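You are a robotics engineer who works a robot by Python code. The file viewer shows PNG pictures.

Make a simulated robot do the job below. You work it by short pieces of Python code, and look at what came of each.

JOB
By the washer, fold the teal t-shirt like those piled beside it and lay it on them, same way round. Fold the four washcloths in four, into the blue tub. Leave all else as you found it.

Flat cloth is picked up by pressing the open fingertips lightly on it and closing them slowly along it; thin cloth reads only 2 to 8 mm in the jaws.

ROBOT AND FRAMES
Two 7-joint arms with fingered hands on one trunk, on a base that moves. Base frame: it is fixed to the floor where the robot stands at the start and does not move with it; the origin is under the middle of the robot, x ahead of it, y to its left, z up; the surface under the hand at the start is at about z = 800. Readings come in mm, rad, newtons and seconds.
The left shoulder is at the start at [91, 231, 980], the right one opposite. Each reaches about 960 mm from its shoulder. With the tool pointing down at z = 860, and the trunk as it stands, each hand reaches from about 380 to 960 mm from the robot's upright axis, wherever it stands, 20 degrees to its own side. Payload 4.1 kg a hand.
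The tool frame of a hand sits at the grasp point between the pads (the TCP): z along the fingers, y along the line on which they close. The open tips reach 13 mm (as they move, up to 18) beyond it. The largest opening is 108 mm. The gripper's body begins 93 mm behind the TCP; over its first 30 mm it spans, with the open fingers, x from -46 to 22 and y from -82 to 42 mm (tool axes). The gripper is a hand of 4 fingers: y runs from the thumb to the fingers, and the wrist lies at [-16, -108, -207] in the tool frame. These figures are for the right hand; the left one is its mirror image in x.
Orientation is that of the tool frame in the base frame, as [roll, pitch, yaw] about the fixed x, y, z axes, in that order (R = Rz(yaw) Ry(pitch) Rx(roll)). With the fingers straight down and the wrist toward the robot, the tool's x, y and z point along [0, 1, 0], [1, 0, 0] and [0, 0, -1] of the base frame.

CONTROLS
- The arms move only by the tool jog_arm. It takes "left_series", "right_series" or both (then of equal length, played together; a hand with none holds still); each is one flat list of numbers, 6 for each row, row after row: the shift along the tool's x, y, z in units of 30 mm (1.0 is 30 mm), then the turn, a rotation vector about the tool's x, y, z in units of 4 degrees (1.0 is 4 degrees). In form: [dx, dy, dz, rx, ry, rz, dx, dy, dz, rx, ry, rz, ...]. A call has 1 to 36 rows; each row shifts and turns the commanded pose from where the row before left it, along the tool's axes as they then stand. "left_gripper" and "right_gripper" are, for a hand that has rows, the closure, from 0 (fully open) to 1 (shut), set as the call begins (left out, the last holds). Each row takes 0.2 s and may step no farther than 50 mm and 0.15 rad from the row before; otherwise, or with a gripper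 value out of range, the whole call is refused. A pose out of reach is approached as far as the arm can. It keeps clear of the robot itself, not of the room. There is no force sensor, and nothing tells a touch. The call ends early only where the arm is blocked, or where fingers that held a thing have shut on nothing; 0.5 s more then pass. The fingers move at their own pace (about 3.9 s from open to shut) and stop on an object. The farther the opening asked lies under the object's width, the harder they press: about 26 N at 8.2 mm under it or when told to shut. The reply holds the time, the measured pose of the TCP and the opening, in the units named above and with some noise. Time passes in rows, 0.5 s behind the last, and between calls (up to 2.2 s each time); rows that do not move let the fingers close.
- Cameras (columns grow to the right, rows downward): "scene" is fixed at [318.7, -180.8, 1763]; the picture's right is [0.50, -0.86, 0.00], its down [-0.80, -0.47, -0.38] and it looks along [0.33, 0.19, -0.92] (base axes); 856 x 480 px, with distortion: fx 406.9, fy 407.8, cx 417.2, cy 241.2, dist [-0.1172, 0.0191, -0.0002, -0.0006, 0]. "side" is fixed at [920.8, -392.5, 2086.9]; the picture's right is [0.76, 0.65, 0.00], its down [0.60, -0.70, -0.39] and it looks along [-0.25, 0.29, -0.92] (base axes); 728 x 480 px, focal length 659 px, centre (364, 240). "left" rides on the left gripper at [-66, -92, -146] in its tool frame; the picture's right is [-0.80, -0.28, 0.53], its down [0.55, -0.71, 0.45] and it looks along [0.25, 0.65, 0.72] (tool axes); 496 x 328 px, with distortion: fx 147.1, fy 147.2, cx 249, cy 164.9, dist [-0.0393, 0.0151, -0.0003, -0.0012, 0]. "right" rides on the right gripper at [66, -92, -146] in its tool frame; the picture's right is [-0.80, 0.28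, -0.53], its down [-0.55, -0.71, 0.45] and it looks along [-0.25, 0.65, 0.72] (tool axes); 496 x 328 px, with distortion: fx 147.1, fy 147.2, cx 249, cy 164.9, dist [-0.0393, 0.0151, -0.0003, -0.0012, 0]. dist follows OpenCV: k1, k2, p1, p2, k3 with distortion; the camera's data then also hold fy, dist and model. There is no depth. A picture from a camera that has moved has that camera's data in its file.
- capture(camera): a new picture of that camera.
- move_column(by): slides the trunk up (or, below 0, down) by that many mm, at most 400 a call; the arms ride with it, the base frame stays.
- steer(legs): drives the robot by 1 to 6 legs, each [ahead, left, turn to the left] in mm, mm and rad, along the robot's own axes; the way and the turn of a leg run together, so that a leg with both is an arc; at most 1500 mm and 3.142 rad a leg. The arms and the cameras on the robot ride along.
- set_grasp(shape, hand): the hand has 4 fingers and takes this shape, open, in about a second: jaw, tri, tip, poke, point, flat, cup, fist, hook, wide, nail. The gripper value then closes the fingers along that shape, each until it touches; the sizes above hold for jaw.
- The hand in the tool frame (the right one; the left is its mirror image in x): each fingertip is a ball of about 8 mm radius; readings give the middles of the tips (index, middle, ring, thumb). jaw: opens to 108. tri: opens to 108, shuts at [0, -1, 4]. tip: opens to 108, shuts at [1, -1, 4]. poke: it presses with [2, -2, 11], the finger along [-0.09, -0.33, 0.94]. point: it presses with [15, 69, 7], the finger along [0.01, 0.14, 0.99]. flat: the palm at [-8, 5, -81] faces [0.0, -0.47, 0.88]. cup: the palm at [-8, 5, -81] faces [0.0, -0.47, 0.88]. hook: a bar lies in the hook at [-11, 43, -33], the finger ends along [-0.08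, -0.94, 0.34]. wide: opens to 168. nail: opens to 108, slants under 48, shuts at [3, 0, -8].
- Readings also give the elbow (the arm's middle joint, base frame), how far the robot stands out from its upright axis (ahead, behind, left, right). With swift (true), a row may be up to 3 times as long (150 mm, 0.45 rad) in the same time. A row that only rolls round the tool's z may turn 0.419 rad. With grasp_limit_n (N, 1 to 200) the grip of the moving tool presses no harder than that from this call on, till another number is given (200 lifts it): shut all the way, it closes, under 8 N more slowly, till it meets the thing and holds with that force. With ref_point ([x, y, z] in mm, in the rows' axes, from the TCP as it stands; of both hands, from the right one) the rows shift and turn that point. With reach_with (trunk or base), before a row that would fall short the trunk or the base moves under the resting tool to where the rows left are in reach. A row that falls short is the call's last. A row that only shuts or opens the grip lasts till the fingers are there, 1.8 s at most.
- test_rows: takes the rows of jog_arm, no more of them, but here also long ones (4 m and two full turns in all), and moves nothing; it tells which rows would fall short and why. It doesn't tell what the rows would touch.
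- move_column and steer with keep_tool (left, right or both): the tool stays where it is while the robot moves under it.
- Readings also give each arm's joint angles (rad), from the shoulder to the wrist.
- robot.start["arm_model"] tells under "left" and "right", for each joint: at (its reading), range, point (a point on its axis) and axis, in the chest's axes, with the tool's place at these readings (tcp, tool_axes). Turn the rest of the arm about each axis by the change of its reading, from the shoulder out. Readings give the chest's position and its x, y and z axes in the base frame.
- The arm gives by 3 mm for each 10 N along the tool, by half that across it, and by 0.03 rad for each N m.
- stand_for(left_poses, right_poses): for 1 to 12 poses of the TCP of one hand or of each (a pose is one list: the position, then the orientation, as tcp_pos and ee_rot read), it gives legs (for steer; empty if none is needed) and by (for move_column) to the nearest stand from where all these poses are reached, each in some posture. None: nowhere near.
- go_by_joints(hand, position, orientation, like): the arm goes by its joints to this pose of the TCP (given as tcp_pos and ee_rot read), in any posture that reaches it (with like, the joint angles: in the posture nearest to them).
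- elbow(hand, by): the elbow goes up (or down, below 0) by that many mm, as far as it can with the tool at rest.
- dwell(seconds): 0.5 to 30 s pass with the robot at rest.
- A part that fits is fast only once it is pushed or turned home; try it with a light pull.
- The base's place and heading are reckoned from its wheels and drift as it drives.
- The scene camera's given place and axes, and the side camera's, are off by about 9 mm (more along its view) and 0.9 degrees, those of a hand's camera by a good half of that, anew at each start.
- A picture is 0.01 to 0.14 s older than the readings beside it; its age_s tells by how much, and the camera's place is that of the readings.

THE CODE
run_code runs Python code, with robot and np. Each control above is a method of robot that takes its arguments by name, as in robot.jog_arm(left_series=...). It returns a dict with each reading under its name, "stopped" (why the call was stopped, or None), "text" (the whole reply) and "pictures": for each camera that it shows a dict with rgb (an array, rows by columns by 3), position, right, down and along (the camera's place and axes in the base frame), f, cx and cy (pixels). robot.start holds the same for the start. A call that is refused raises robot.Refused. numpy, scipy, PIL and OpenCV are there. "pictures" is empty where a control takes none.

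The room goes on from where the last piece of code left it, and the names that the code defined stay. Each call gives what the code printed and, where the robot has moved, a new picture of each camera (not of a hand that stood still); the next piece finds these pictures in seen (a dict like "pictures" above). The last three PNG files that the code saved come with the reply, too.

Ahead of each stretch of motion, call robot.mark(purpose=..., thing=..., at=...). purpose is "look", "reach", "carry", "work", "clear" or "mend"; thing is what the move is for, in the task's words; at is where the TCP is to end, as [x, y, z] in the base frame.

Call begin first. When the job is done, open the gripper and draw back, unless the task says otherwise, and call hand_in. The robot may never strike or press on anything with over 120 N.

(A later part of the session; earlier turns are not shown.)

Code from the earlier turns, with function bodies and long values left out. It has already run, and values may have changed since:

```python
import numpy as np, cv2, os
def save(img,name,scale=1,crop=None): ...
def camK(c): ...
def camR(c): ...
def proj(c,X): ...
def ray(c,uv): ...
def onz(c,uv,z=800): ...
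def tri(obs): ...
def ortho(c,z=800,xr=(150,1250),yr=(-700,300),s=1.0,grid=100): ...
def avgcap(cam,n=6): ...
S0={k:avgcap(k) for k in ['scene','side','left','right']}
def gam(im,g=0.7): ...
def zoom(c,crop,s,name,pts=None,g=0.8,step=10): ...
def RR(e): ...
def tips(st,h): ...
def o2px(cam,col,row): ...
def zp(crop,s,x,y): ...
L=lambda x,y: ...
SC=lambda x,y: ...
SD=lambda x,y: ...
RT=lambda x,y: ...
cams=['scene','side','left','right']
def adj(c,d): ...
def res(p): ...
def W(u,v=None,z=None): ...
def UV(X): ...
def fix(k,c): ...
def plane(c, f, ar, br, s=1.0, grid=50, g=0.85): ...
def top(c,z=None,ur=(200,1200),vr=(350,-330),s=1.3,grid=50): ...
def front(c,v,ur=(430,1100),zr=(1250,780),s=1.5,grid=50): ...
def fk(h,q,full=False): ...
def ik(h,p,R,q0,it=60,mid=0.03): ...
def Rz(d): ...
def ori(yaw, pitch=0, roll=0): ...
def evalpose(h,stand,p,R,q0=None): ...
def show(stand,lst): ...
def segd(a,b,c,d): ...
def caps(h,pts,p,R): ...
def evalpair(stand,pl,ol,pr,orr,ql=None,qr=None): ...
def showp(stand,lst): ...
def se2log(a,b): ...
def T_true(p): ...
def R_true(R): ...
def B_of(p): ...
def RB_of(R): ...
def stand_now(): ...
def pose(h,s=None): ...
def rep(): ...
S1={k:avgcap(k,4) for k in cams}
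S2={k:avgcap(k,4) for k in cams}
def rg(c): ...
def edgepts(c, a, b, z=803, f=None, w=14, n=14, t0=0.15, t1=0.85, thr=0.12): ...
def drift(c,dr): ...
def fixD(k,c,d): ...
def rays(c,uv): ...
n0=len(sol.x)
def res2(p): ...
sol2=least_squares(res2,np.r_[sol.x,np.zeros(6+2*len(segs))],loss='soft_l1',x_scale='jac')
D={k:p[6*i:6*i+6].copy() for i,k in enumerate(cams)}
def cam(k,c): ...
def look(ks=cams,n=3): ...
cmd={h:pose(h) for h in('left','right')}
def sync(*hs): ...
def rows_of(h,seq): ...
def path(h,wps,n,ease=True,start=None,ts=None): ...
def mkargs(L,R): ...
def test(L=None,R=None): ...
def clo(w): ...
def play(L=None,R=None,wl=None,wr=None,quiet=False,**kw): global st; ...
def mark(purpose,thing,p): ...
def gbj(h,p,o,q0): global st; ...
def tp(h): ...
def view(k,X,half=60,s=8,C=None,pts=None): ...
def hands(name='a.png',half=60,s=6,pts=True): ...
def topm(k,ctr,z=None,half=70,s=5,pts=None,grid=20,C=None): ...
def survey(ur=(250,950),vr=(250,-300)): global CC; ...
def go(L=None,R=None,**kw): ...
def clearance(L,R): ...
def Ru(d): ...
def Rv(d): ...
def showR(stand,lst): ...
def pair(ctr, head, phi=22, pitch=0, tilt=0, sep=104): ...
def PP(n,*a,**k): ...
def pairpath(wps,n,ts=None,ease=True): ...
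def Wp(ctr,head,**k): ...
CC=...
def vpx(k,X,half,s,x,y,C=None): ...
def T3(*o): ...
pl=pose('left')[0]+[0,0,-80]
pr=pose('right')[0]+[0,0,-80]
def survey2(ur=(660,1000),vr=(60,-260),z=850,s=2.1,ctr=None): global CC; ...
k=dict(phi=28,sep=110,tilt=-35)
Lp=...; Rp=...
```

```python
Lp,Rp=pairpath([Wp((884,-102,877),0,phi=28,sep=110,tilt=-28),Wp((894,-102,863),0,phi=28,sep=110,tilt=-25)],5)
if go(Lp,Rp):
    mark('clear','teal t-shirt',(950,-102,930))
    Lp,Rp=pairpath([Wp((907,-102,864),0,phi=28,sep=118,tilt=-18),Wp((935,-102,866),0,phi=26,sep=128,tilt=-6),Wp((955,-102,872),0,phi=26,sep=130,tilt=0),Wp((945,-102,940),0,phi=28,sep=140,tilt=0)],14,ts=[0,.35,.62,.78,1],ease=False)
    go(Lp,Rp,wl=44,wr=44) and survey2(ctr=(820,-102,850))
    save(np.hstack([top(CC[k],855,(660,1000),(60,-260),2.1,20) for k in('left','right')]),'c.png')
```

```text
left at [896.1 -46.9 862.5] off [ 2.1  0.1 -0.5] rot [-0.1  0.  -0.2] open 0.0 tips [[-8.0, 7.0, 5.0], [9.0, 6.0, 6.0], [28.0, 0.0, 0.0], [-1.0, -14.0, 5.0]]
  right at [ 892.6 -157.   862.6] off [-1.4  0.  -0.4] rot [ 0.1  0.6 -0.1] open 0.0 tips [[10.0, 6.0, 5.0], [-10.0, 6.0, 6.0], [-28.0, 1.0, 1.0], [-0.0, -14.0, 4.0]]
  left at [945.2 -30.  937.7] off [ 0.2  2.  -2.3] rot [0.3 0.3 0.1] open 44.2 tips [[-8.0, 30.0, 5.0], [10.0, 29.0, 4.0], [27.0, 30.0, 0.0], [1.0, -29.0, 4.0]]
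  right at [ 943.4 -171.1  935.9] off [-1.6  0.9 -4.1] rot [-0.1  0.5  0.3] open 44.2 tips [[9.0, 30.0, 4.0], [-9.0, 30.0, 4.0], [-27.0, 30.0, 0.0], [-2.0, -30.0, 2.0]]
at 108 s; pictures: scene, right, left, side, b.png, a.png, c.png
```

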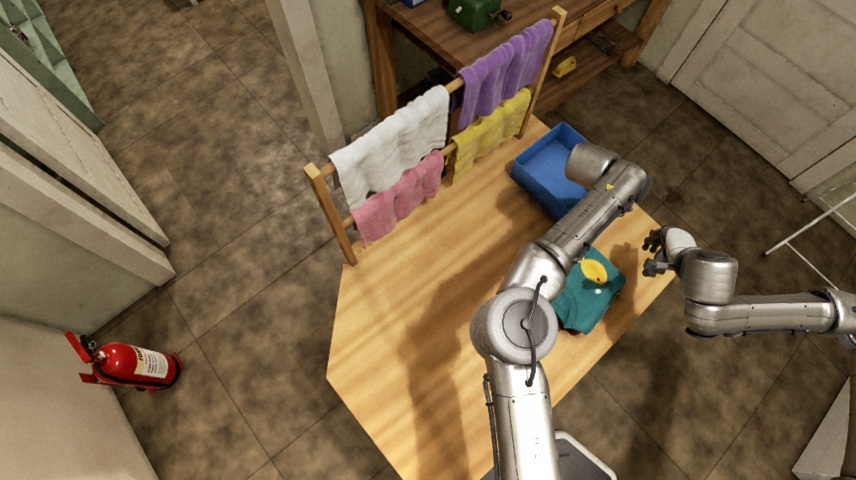

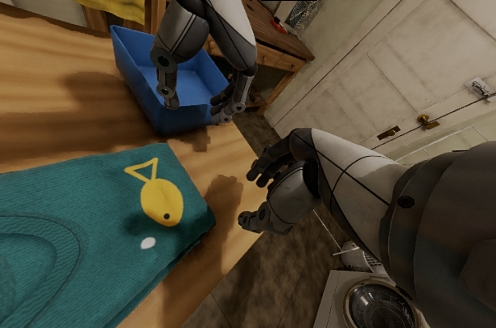

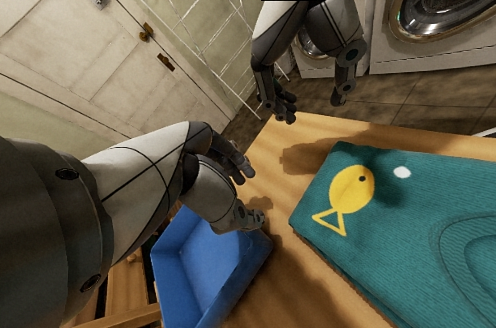

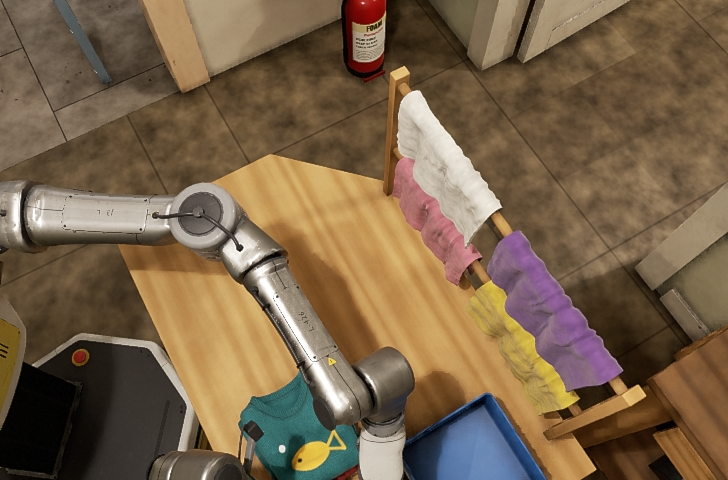

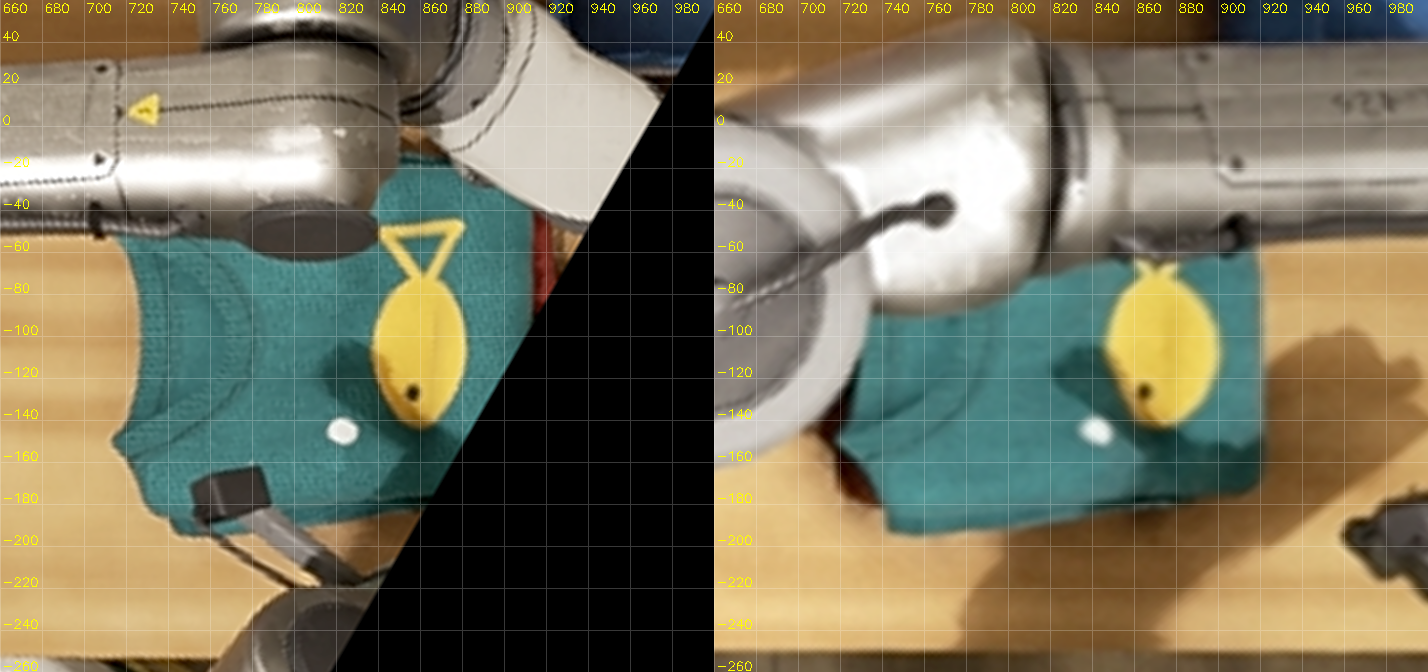

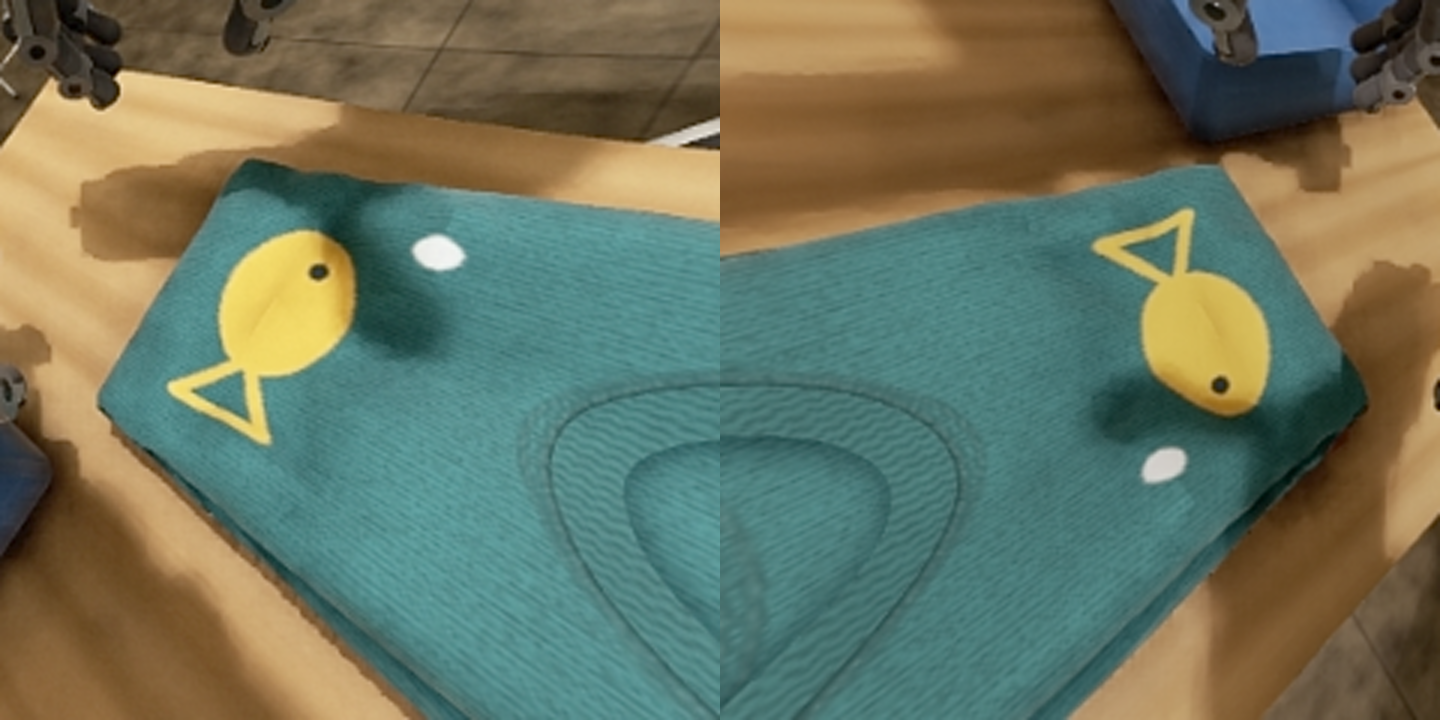

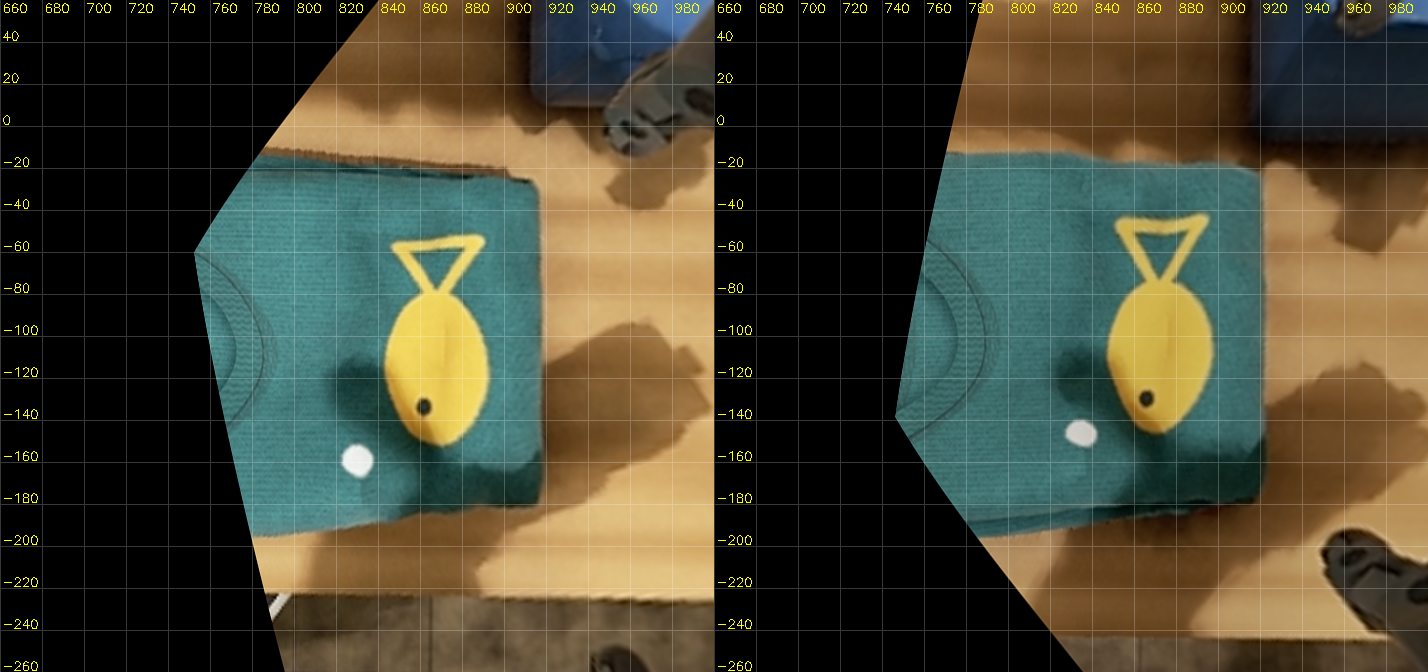

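```python
sync()
Cs={k:fixD(k,S0[k],D[k]) for k in cams}; Cs1={k:(fixD(k,S1[k],D[k]) if k in('scene','side') else drift(fixD(k,S1[k],D[k]),sol2.x[n0:n0+3])) for k in cams}
Cs2={k:(fixD(k,S2[k],D[k]) if k in('scene','side') else drift(fixD(k,S2[k],D[k]),sol2.x[n0+3:n0+6])) for k in cams}
save(np.vstack([np.hstack([front(c,303,(690,830),(1240,1030),2.6,20) for c in (Cs['scene'],Cs['side'],Cs1['right'],Cs2['left'])]),np.hstack([front(c,303,(690,830),(1040,830),2.6,20) for c in (Cs['scene'],Cs['side'],Cs['right'],Cs2['left'])])]),'a.png')
def one(n,pl,ol,pr,orr): return (n,pl,ori(*ol),pr,ori(*orr))
lst=[PP('white',(612,305,1190),90,phi=3,pitch=80,sep=178),PP('purple',(893,305,1190),90,phi=3,pitch=80,sep=178),PP('pink',(614,305,990),90,phi=3,pitch=68,sep=178),PP('yellow',(897,305,990),90,phi=3,pitch=65,sep=178),
PP('lay0',(580,150,950),90,phi=3,pitch=45,sep=185),PP('lay1',(580,20,825),90,phi=3,pitch=30,sep=185),
one('f2',(470,70,815),(0,4),(800,-50,950),(150,)),one('f2 end',(680,70,835),(0,-25),(900,-100,950),(150,)),one('pick',(400,0,950),(60,),(600,70,818),(180,-10)),one('tub',(500,100,1100),(80,40),(990,127,840),(180,10)),one('tub0',(500,100,1100),(80,40),(1090,127,950),(180,0))]
for s in[(680,-600,90,1123),(720,-570,90,1123)]: showR(s,lst)
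```

```text
(680, -600, 90, 1123)
  white      L err   0 mg 1.02 j7 | R err   0 mg 0.87 j2 | arm-arm   27 post   10 rack  -19 [ 1.1  0.7 -0.8  1.2 -1.  -0.6  2. ] [ 1.3  0.5 -1.1  1.1 -0.9 -0.9  2. ]
  purple     L err   0 mg 0.57 j2 | R err   0 mg 0.84 j7 | arm-arm   27 post    9 rack  -19 [ 1.5  0.2 -1.3  0.7 -0.7 -1.   2.1] [ 0.9  0.6 -0.3  1.1 -1.4 -0.2  2.2]
  pink       L err   0 mg 0.90 j7 | R err   0 mg 0.80 j2 | arm-arm   28 post   12 rack  -25 [ 0.9  0.6 -0.9  1.1 -1.1 -0.6  2.1] [ 1.1  0.4 -1.1  1.  -0.9 -0.9  2.1]
  yellow     L err   0 mg 0.47 j2 | R err   0 mg 0.77 j7 | arm-arm   28 post    5 rack  -24 [ 1.3  0.1 -1.4  0.6 -0.6 -0.9  2.1] [ 0.7  0.6 -0.4  1.1 -1.5 -0.2  2.2]
  lay0       L err   0 mg 0.59 j4 | R err   0 mg 0.66 j6 | arm-arm   35 post   97 rack   93 [ 0.9  1.  -1.1  1.9 -0.3 -1.   1.6] [ 1.1  0.5 -1.3  1.8 -0.2 -1.3  1.7]
  lay1       L err   0 mg 0.34 j4 | R err   0 mg 0.44 j6 | arm-arm   33 post  223 rack  222 [ 0.7  1.  -1.3  2.2 -0.3 -1.2  1.6] [ 0.9  0.5 -1.4  2.  -0.2 -1.6  1.7]
  f2         L err   0 mg 0.86 j6 | R err   0 mg 0.22 j4 | arm-arm  261 post  165 rack  157 [ 1.   0.9 -1.   1.5  1.9 -1.1 -1. ] [ 1.2  1.2 -1.1  2.3  1.4 -1.   0.4]
  f2 end     L err   0 mg 0.72 j6 | R err   0 mg 0.09 j4 | arm-arm  171 post  228 rack  138 [ 1.4  0.5 -1.3  1.4  1.6 -1.3 -0.4] [ 1.   1.5 -1.   2.4  1.5 -0.9  0.2]
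  pick       L err   0 mg 0.29 j4 | R err   0 mg 0.79 j2 | arm-arm  127 post  194 rack  140 [ 1.1  1.5 -1.1  2.2  1.2 -0.9  0.6] [ 1.4  0.4 -1.3  1.3  1.6 -1.1 -0.4]
  tub        L err   0 mg 0.30 j4 | R err   0 mg 0.55 j6 | arm-arm  361 post  107 rack  102 [ 1.2  1.2 -1.1  2.2  0.2 -1.1  1.5] [ 1.1  0.9 -0.8  1.   2.  -1.5 -1.4]
  tub0       L err   0 mg 0.30 j4 | R err   0 mg 0.34 j6 | arm-arm  360 post  118 rack  111 [ 1.2  1.2 -1.1  2.2  0.2 -1.1  1.5] [ 1.3  1.  -0.9  0.8  2.  -1.7 -1.4]
(720, -570, 90, 1123)
  white      L err   0 mg 1.08 j7 | R err   0 mg 0.85 j2 | arm-arm   27 post   10 rack  -19 [ 1.   0.7 -0.8  1.4 -0.9 -0.7  1.9] [ 1.3  0.4 -1.2  1.2 -0.8 -1.   1.9]
  purple     L err   0 mg 0.71 j2 | R err   0 mg 1.06 j7 | arm-arm   27 post    9 rack  -19 [ 1.4  0.3 -1.2  1.1 -0.7 -1.   1.9] [ 0.9  0.8 -0.6  1.3 -1.  -0.5  1.9]
  pink       L err   0 mg 0.95 j7 | R err   0 mg 0.77 j2 | arm-arm   28 post   12 rack  -25 [ 0.8  0.7 -0.8  1.3 -1.1 -0.6  2. ] [ 1.1  0.4 -1.2  1.1 -0.8 -1.   2. ]
  yellow     L err   0 mg 0.63 j2 | R err   0 mg 1.03 j7 | arm-arm   28 post    5 rack  -24 [ 1.2  0.2 -1.3  1.  -0.7 -1.   2. ] [ 0.7  0.7 -0.6  1.3 -1.1 -0.4  2. ]
  lay0       L err   0 mg 0.50 j4 | R err   0 mg 0.54 j6 | arm-arm   35 post   97 rack   93 [ 0.8  1.1 -1.1  2.  -0.3 -1.   1.7] [ 1.1  0.5 -1.4  1.8 -0.2 -1.5  1.7]
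  lay1       L err   0 mg 0.27 j4 | R err   0 mg 0.32 j6 | arm-arm   33 post  223 rack  222 [ 0.6  1.1 -1.2  2.2 -0.3 -1.1  1.7] [ 1.   0.4 -1.5  2.  -0.2 -1.7  1.7]
  f2         L err   0 mg 0.86 j6 | R err   0 mg 0.13 j4 | arm-arm  261 post  165 rack  157 [ 1.   1.1 -0.9  1.6  2.  -1.1 -1. ] [ 1.2  1.1 -1.1  2.4  1.2 -1.   0.6]
  f2 end     L err   0 mg 0.72 j6 | R err  20 mg 0.02 j4 | arm-arm  171 post  228 rack  138 [ 1.4  0.6 -1.3  1.6  1.5 -1.3 -0.3] [ 1.   1.4 -0.9  2.5  1.4 -0.9  0.4]
  pick       L err   0 mg 0.23 j4 | R err   0 mg 0.75 j2 | arm-arm  127 post  194 rack  140 [ 1.   1.6 -1.1  2.3  1.3 -0.8  0.6] [ 1.4  0.3 -1.3  1.4  1.6 -1.1 -0.3]
  tub        L err   0 mg 0.22 j4 | R err   0 mg 0.67 j6 | arm-arm  362 post  107 rack  102 [ 1.1  1.4 -1.1  2.3  0.2 -1.   1.5] [ 1.   0.9 -0.8  1.3  2.  -1.3 -1.2]
  tub0       L err   0 mg 0.22 j4 | R err   0 mg 0.46 j6 | arm-arm  361 post  118 rack  111 [ 1.1  1.4 -1.1  2.3  0.2 -1.   1.5] [ 1.2  1.1 -0.9  1.2  2.1 -1.5 -1.2]
at 108 s; pictures: a.png
```

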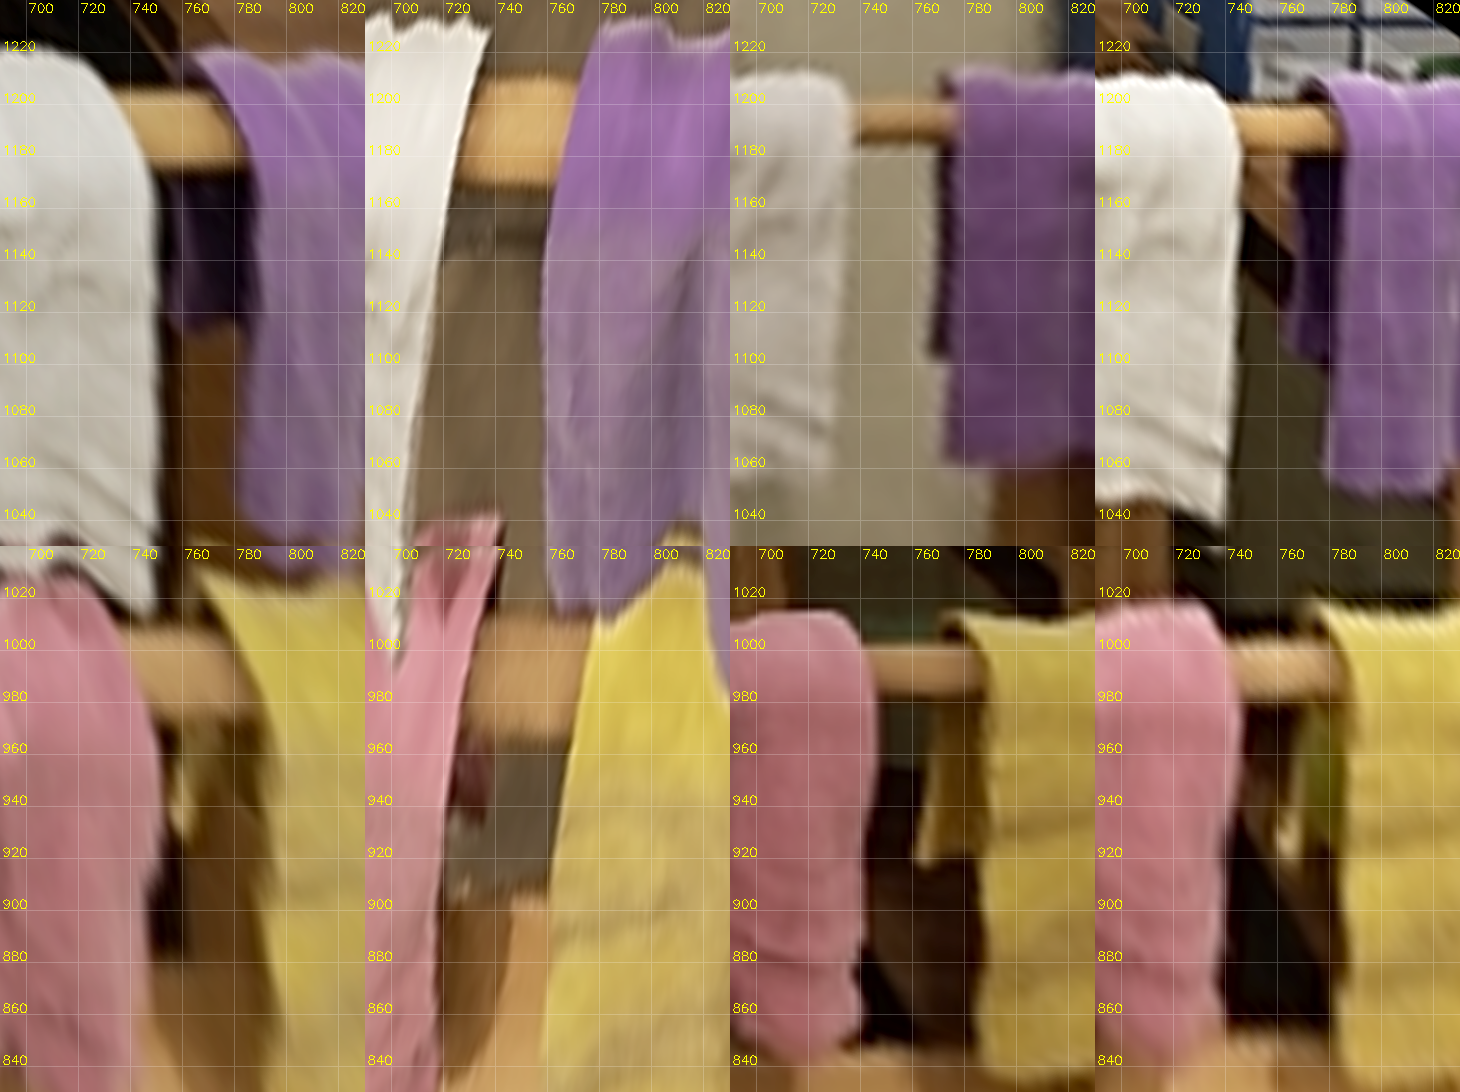

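```python
s0=stand_now(); tgt=(695,-595,90); leg=se2log(s0[:3],tgt)
def se2exp(a,l,t):
    w=l[2]*t; V=np.array([[np.sin(w),-(1-np.cos(w))],[1-np.cos(w),np.sin(w)]])/w; d=Rz(a[2])[:2,:2]@V@np.array(l[:2])*t; return (a[0]+d[0],a[1]+d[1],a[2]+np.degrees(w))
for h in('left','right'):
    rel=Rz(-s0[2])@(cmd[h][0]-[s0[0],s0[1],0]); print(h,[(Rz(s[2])@rel+[s[0],s[1],0]).round(0).tolist() for s in [se2exp(s0,leg,t) for t in(.25,.5,.75,1)]])
mark('reach','white washcloth',(520,300,1195))
st=robot.steer(legs=[leg]); sync(); rep()
Lp,Rp=pairpath([Wp((730,130,1080),80,phi=16,pitch=25,sep=165),Wp((612,215,1245),90,phi=3,pitch=58,sep=182)],14)
print(clearance(Lp,Rp)); print(test(Lp,Rp))
CC=look(); save(np.hstack([top(CC[k],803,(400,1200),(350,-330),0.9) for k in('left','right')]),'a.png')
save(np.hstack([top(CC[k],850,(660,1000),(60,-260),2.1,20) for k in('side','scene')]),'b.png')
```

```text
left [[906.0, 32.0, 938.0], [858.0, 86.0, 938.0], [801.0, 132.0, 938.0], [738.0, 168.0, 938.0]]
right [[927.0, -108.0, 936.0], [901.0, -48.0, 936.0], [866.0, 7.0, 936.0], [822.0, 55.0, 936.0]]
t 110.4 stopped None stand [ 691.5 -589.2   90.2 1119.9]
  left [730.9 173.8 938.3] z [-0.01  0.   -1.  ] y [ 0.99  0.17 -0.01] open 44.2 q [ 1.64  0.48 -1.41  1.04  2.1  -0.98 -0.65] elbow [ 430. -116. 1184.]
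  right [816.5  60.4 936.8] z [-0.   -0.01 -1.  ] y [ 0.41  0.91 -0.01] open 44.2 q [ 1.35  0.86 -1.27  2.09  0.92 -1.73  1.88] elbow [1112. -159. 1128.]
[65. 64. 64. 63. 64. 67. 74. 81. 81. 73. 61. 50. 40. 32.]
every row is in reach
left fingertips at the last pose, as now bent (base frame): [[569.0, 56.0, 1267.0], [552.0, 62.0, 1266.0], [535.0, 66.0, 1269.0], [548.0, 29.0, 1217.0]]
right fingertips at the last pose, as now bent (base frame): [[725.0, 5.0, 1268.0], [744.0, 0.0, 1268.0], [760.0, -8.0, 1270.0], [727.0, -29.0, 1218.0]]
at 110 s; pictures: scene, right, left, side, a.png, b.png
```

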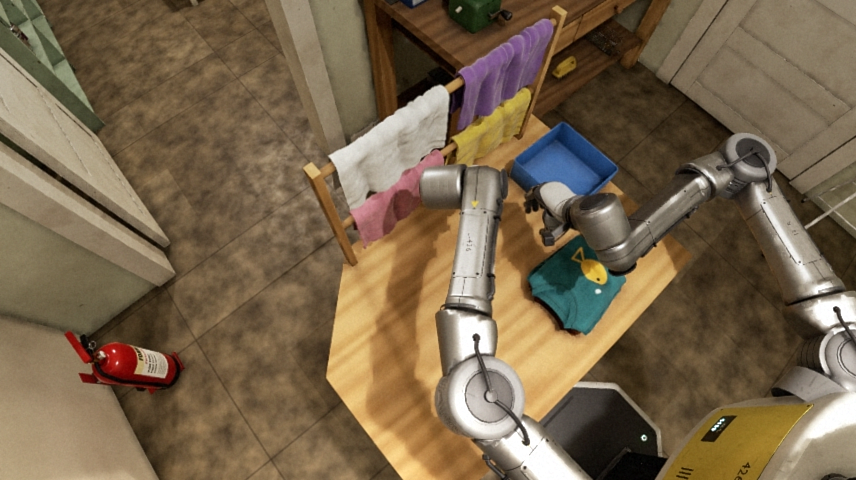

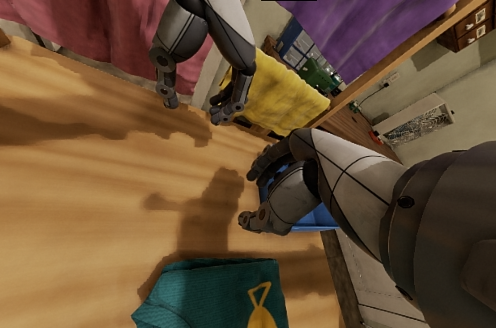

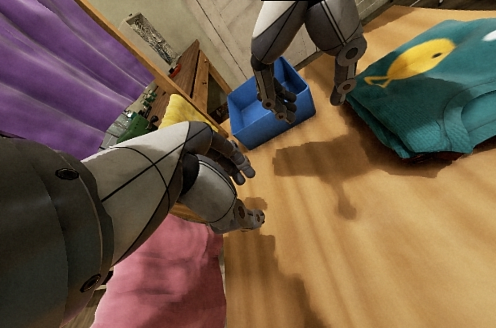

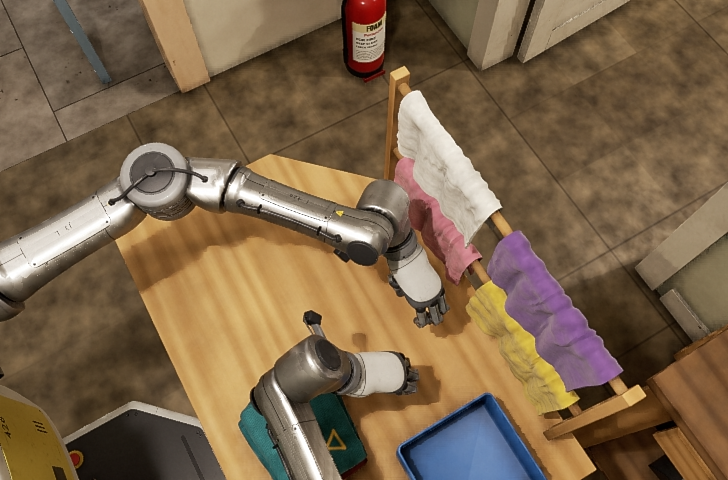

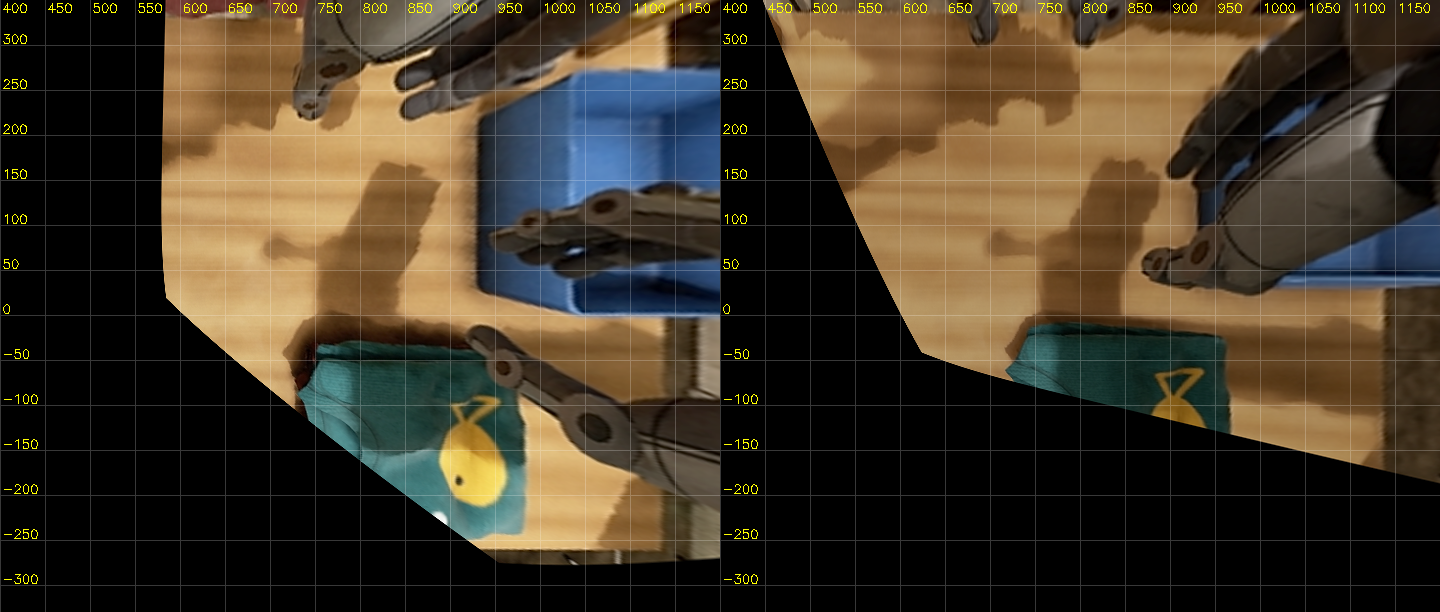

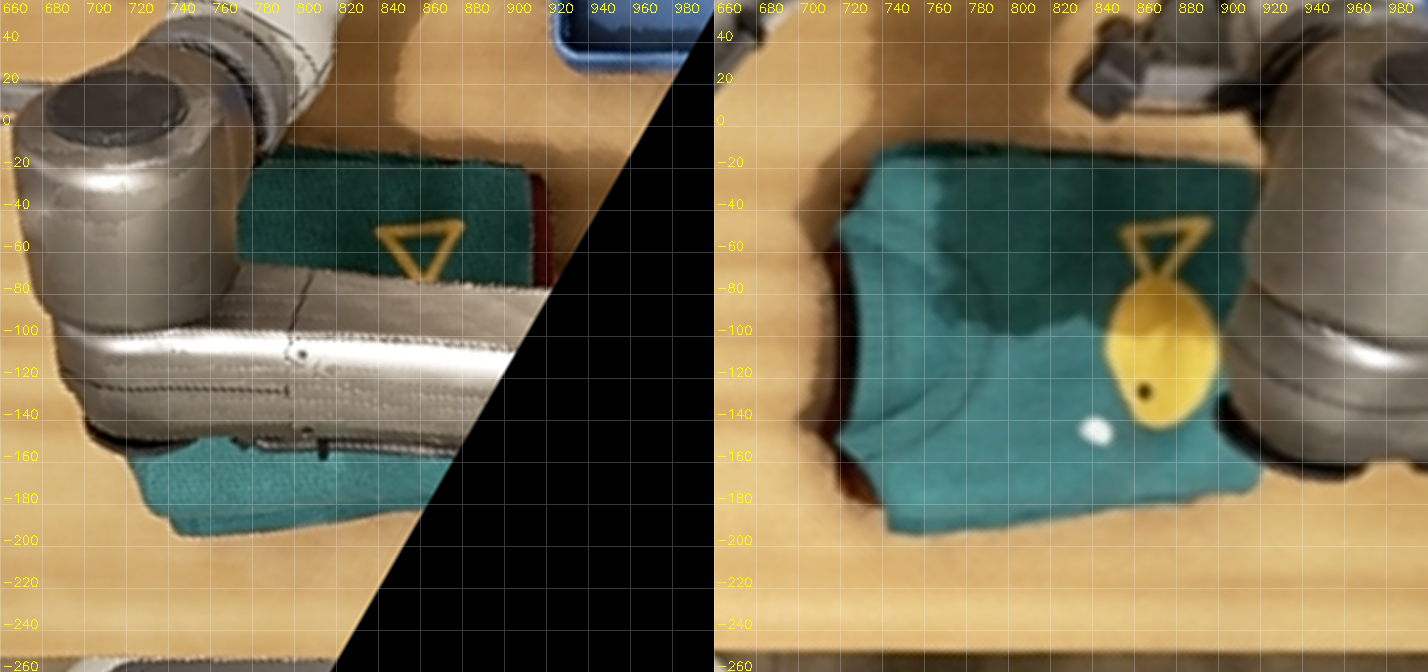

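```python
Lp,Rp=pairpath([Wp((730,130,1080),80,phi=16,pitch=25,sep=165),Wp((612,240,1228),90,phi=3,pitch=58,sep=182)],14)
if go(Lp,Rp,wl=46,wr=46):
    rep(); CC=look()
    rod=[(u,303,1191) for u in(468,500,560,612,660,730,750)]
    save(np.hstack([view(h,pose(h)[0],150,2.4,pts=rod+list(tp(h))) for h in('left','right')]),'a.png')
    save(np.vstack([np.hstack([front(CC[k],303,(430,830),(1260,1020),1.8,20) for k in ks]) for ks in (('left','right'),('scene','side'))]),'b.png')
```

```text
Traceback (most recent call last):
  File "code47", line 3, in <module>
    if go(Lp,Rp,wl=46,wr=46):
       ~~^^^^^^^^^^^^^^^^^^^
  File "code25", line 6, in go
    play(L,R,**kw); return True
    ~~~~^^^^^^^^^^
  File "code15", line 40, in play
    st=robot.jog_arm(**a,**kw)
Refused: row 6 steps farther than a row can; nothing moved
at 110 s; pictures: scene, side
```

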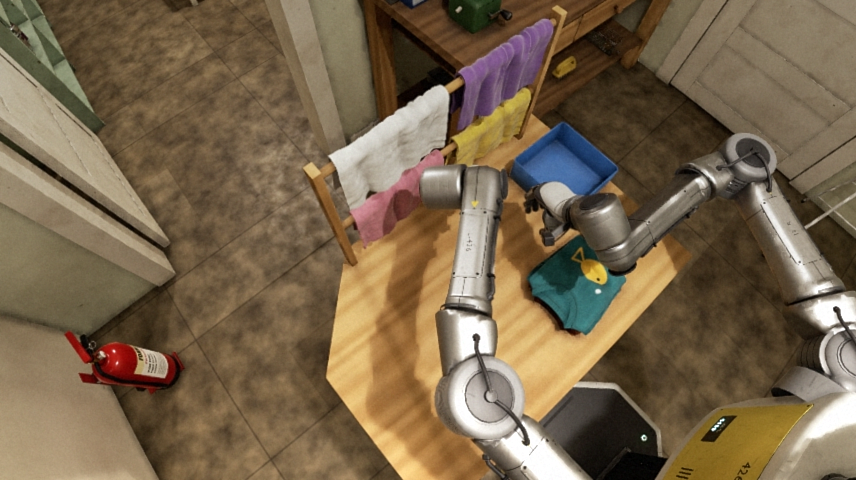

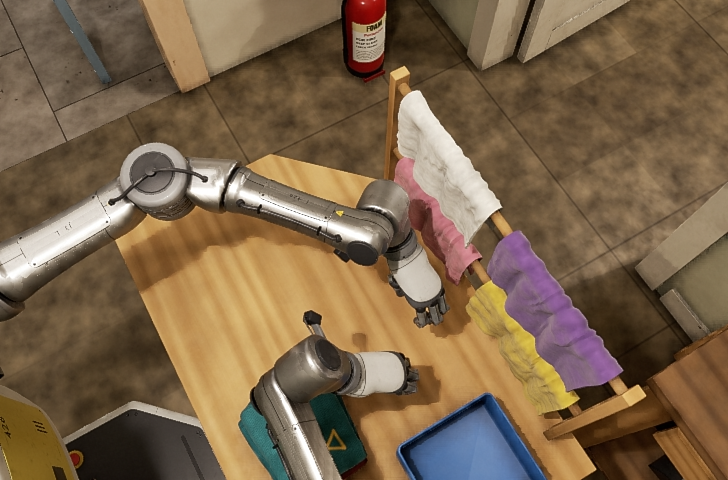

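```python
Lp,Rp=pairpath([Wp((730,130,1080),80,phi=16,pitch=25,sep=165),Wp((612,240,1228),90,phi=3,pitch=58,sep=182)],18)
if go(Lp,Rp,wl=46,wr=46):
    rep(); CC=look()
    rod=[(u,303,1191) for u in(468,500,560,612,660,730,750)]
    save(np.hstack([view(h,pose(h)[0],150,2.4,pts=rod+list(tp(h))) for h in('left','right')]),'a.png')
    save(np.vstack([np.hstack([front(CC[k],303,(430,830),(1260,1020),1.8,20) for k in ks]) for ks in (('left','right'),('scene','side'))]),'b.png')
```

```text
left at [ 522.1  241.6 1226.7] off [ 1.1  1.6 -1.3] rot [-0.3  0.1 -0.1] open 46.1 tips [[-8.0, 30.0, 4.0], [10.0, 30.0, 3.0], [28.0, 31.0, 0.0], [3.0, -31.0, 3.0]]
  right at [ 704.7  241.9 1227.6] off [ 1.7  1.9 -0.4] rot [-0.2 -0.  -0.2] open 45.8 tips [[10.0, 31.0, 4.0], [-10.0, 31.0, 4.0], [-28.0, 31.0, 0.0], [-3.0, -30.0, 2.0]]
t 115.1 stopped None stand [ 691.7 -589.3   90.2 1119.8]
  left [ 522.1  241.6 1226.7] z [ 0.04  0.84 -0.53] y [0.03 0.53 0.85] open 46.1 q [ 1.55  1.06 -1.4   1.74  0.   -0.95  1.75] elbow [ 226. -199. 1212.]
  right [ 704.7  241.9 1227.6] z [-0.04  0.85 -0.53] y [-0.03  0.53  0.85] open 45.8 q [ 1.55  0.7  -1.26  1.62  0.   -1.19  1.59] elbow [1035. -127. 1176.]
at 115 s; pictures: scene, right, left, side, a.png, b.png
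```

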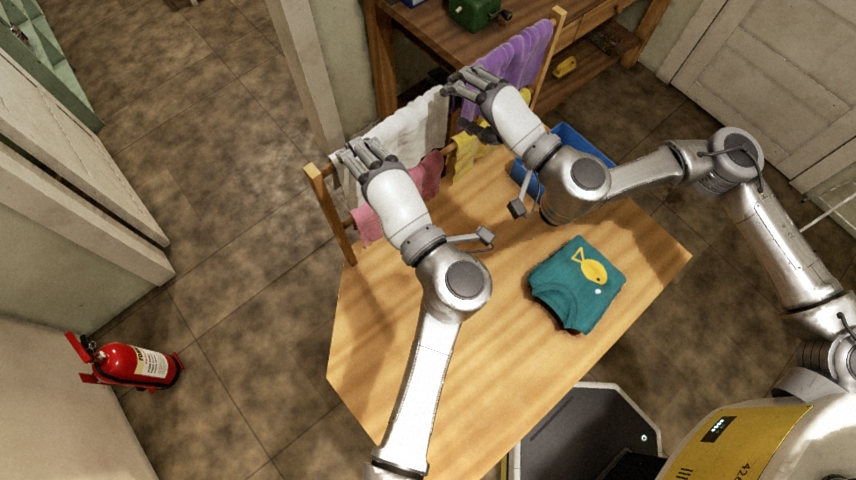

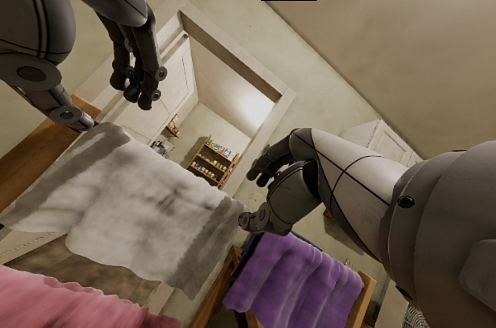

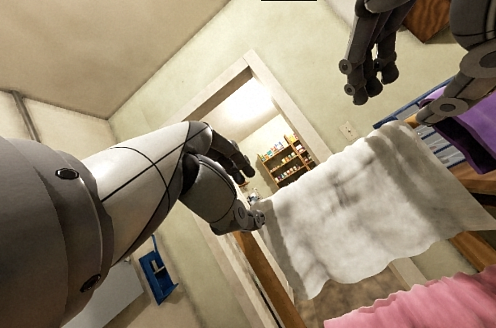

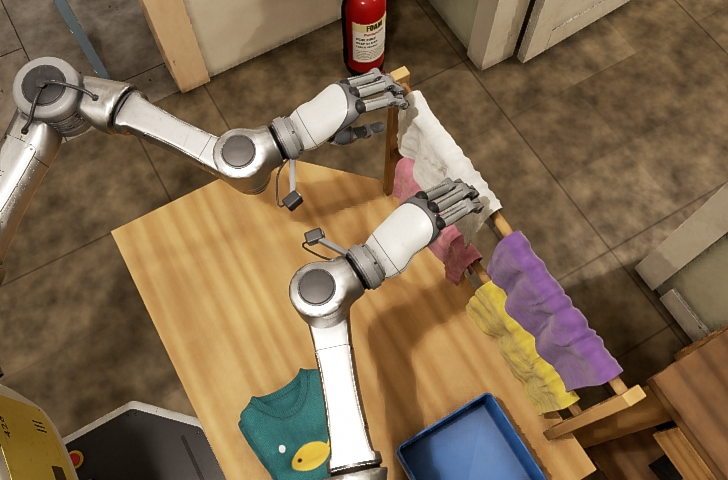

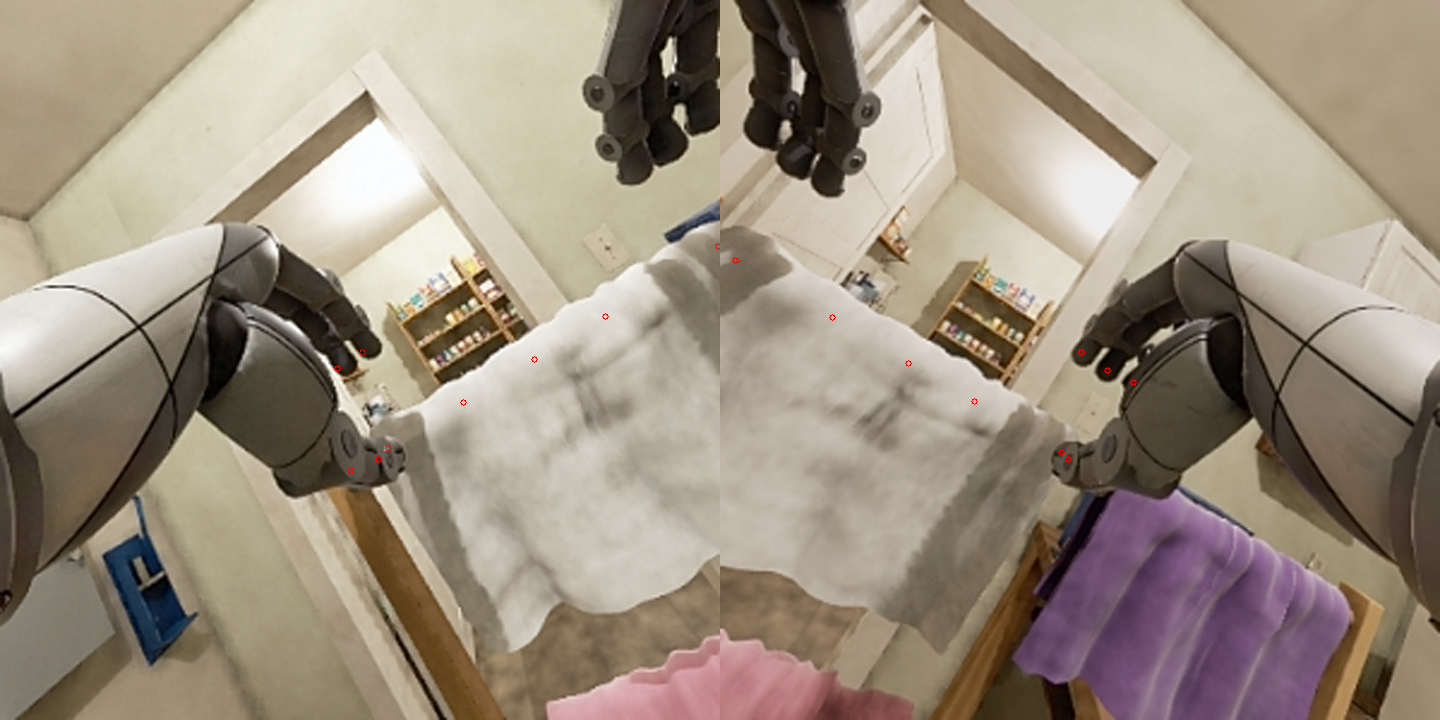

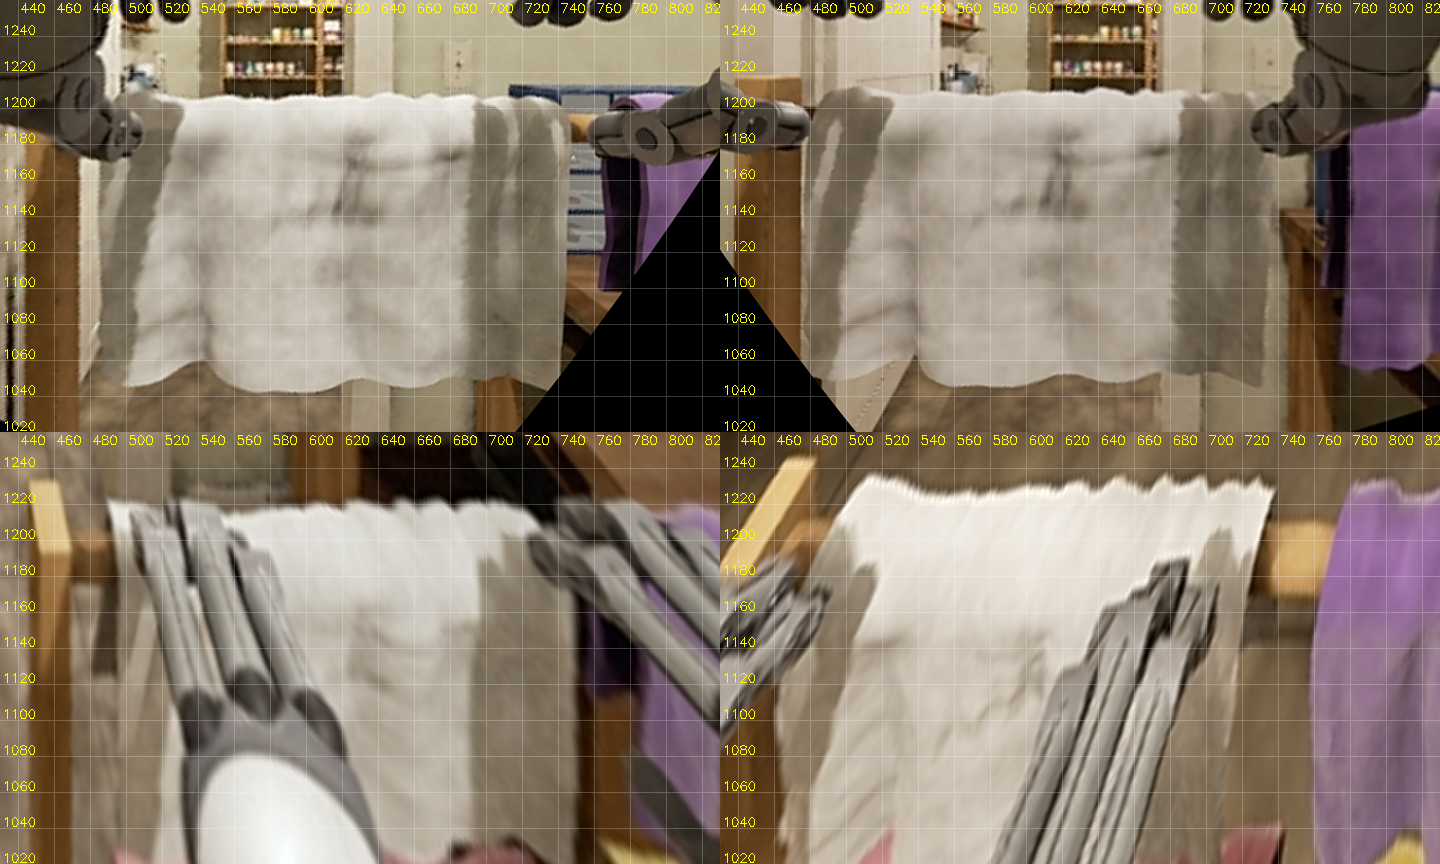

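```python
T=list(tp('left'))+list(tp('right'))
save(np.vstack([np.hstack([view(k,pose(h)[0],45,7,pts=T) for h in('left','right')]) for k in('side','scene')]),'a.png')
```

```text
at 115 s; pictures: a.png
```

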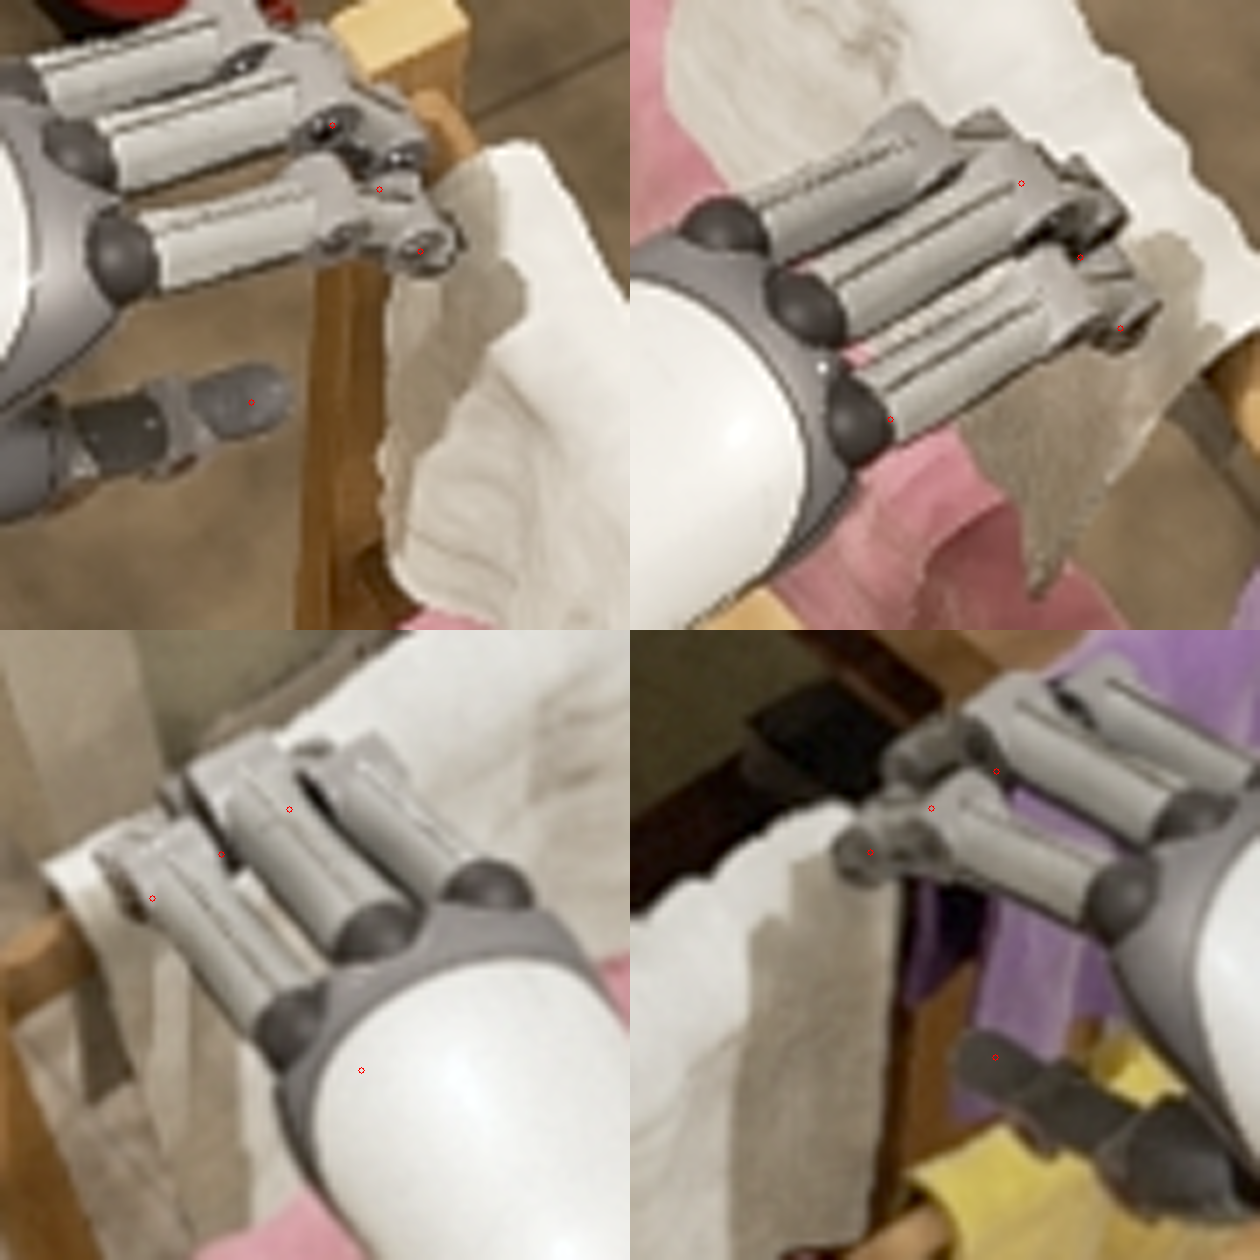

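```python
sync()
Lp,Rp=pairpath([Wp((612,297,1195),90,phi=2,pitch=58,sep=184)],5)
go(Lp,Rp)
mark('carry','white washcloth',(490,20,825))
go([cmd['left']]*5,[cmd['right']]*5,wl=0,wr=0,grasp_limit_n=8)
CC=look(); save(np.hstack([view(h,pose(h)[0],120,3) for h in('left','right')]),'a.png')
save(np.hstack([view('side',pose(h)[0],45,7) for h in('left','right')]),'b.png')
```

```text
left at [ 519.2  295.8 1195.7] off [-0.8 -1.2  0.7] rot [ 0.3  0.  -0.1] open 46.1 tips [[-8.0, 30.0, 4.0], [10.0, 30.0, 3.0], [28.0, 31.0, 0.0], [3.0, -31.0, 3.0]]
  right at [ 703.3  296.4 1195.1] off [-0.7 -0.6  0.1] rot [ 0.3 -0.   0.4] open 45.8 tips [[10.0, 31.0, 4.0], [-10.0, 31.0, 4.0], [-28.0, 31.0, 0.0], [-3.0, -30.0, 2.0]]
  left at [ 518.7  296.4 1197.3] off [-1.3 -0.6  2.3] rot [0.5 0.1 0. ] open 13.4 tips [[-9.0, 13.0, 5.0], [9.0, 13.0, 5.0], [27.0, 12.0, 1.0], [1.0, -21.0, 3.0]]
  right at [ 703.4  296.4 1197.8] off [-0.6 -0.6  2.8] rot [ 0.5 -0.1  0.3] open 10.9 tips [[9.0, 15.0, 6.0], [-9.0, 15.0, 6.0], [-29.0, 14.0, 0.0], [-1.0, -19.0, 4.0]]
at 120 s; pictures: scene, right, left, side, a.png, b.png
```

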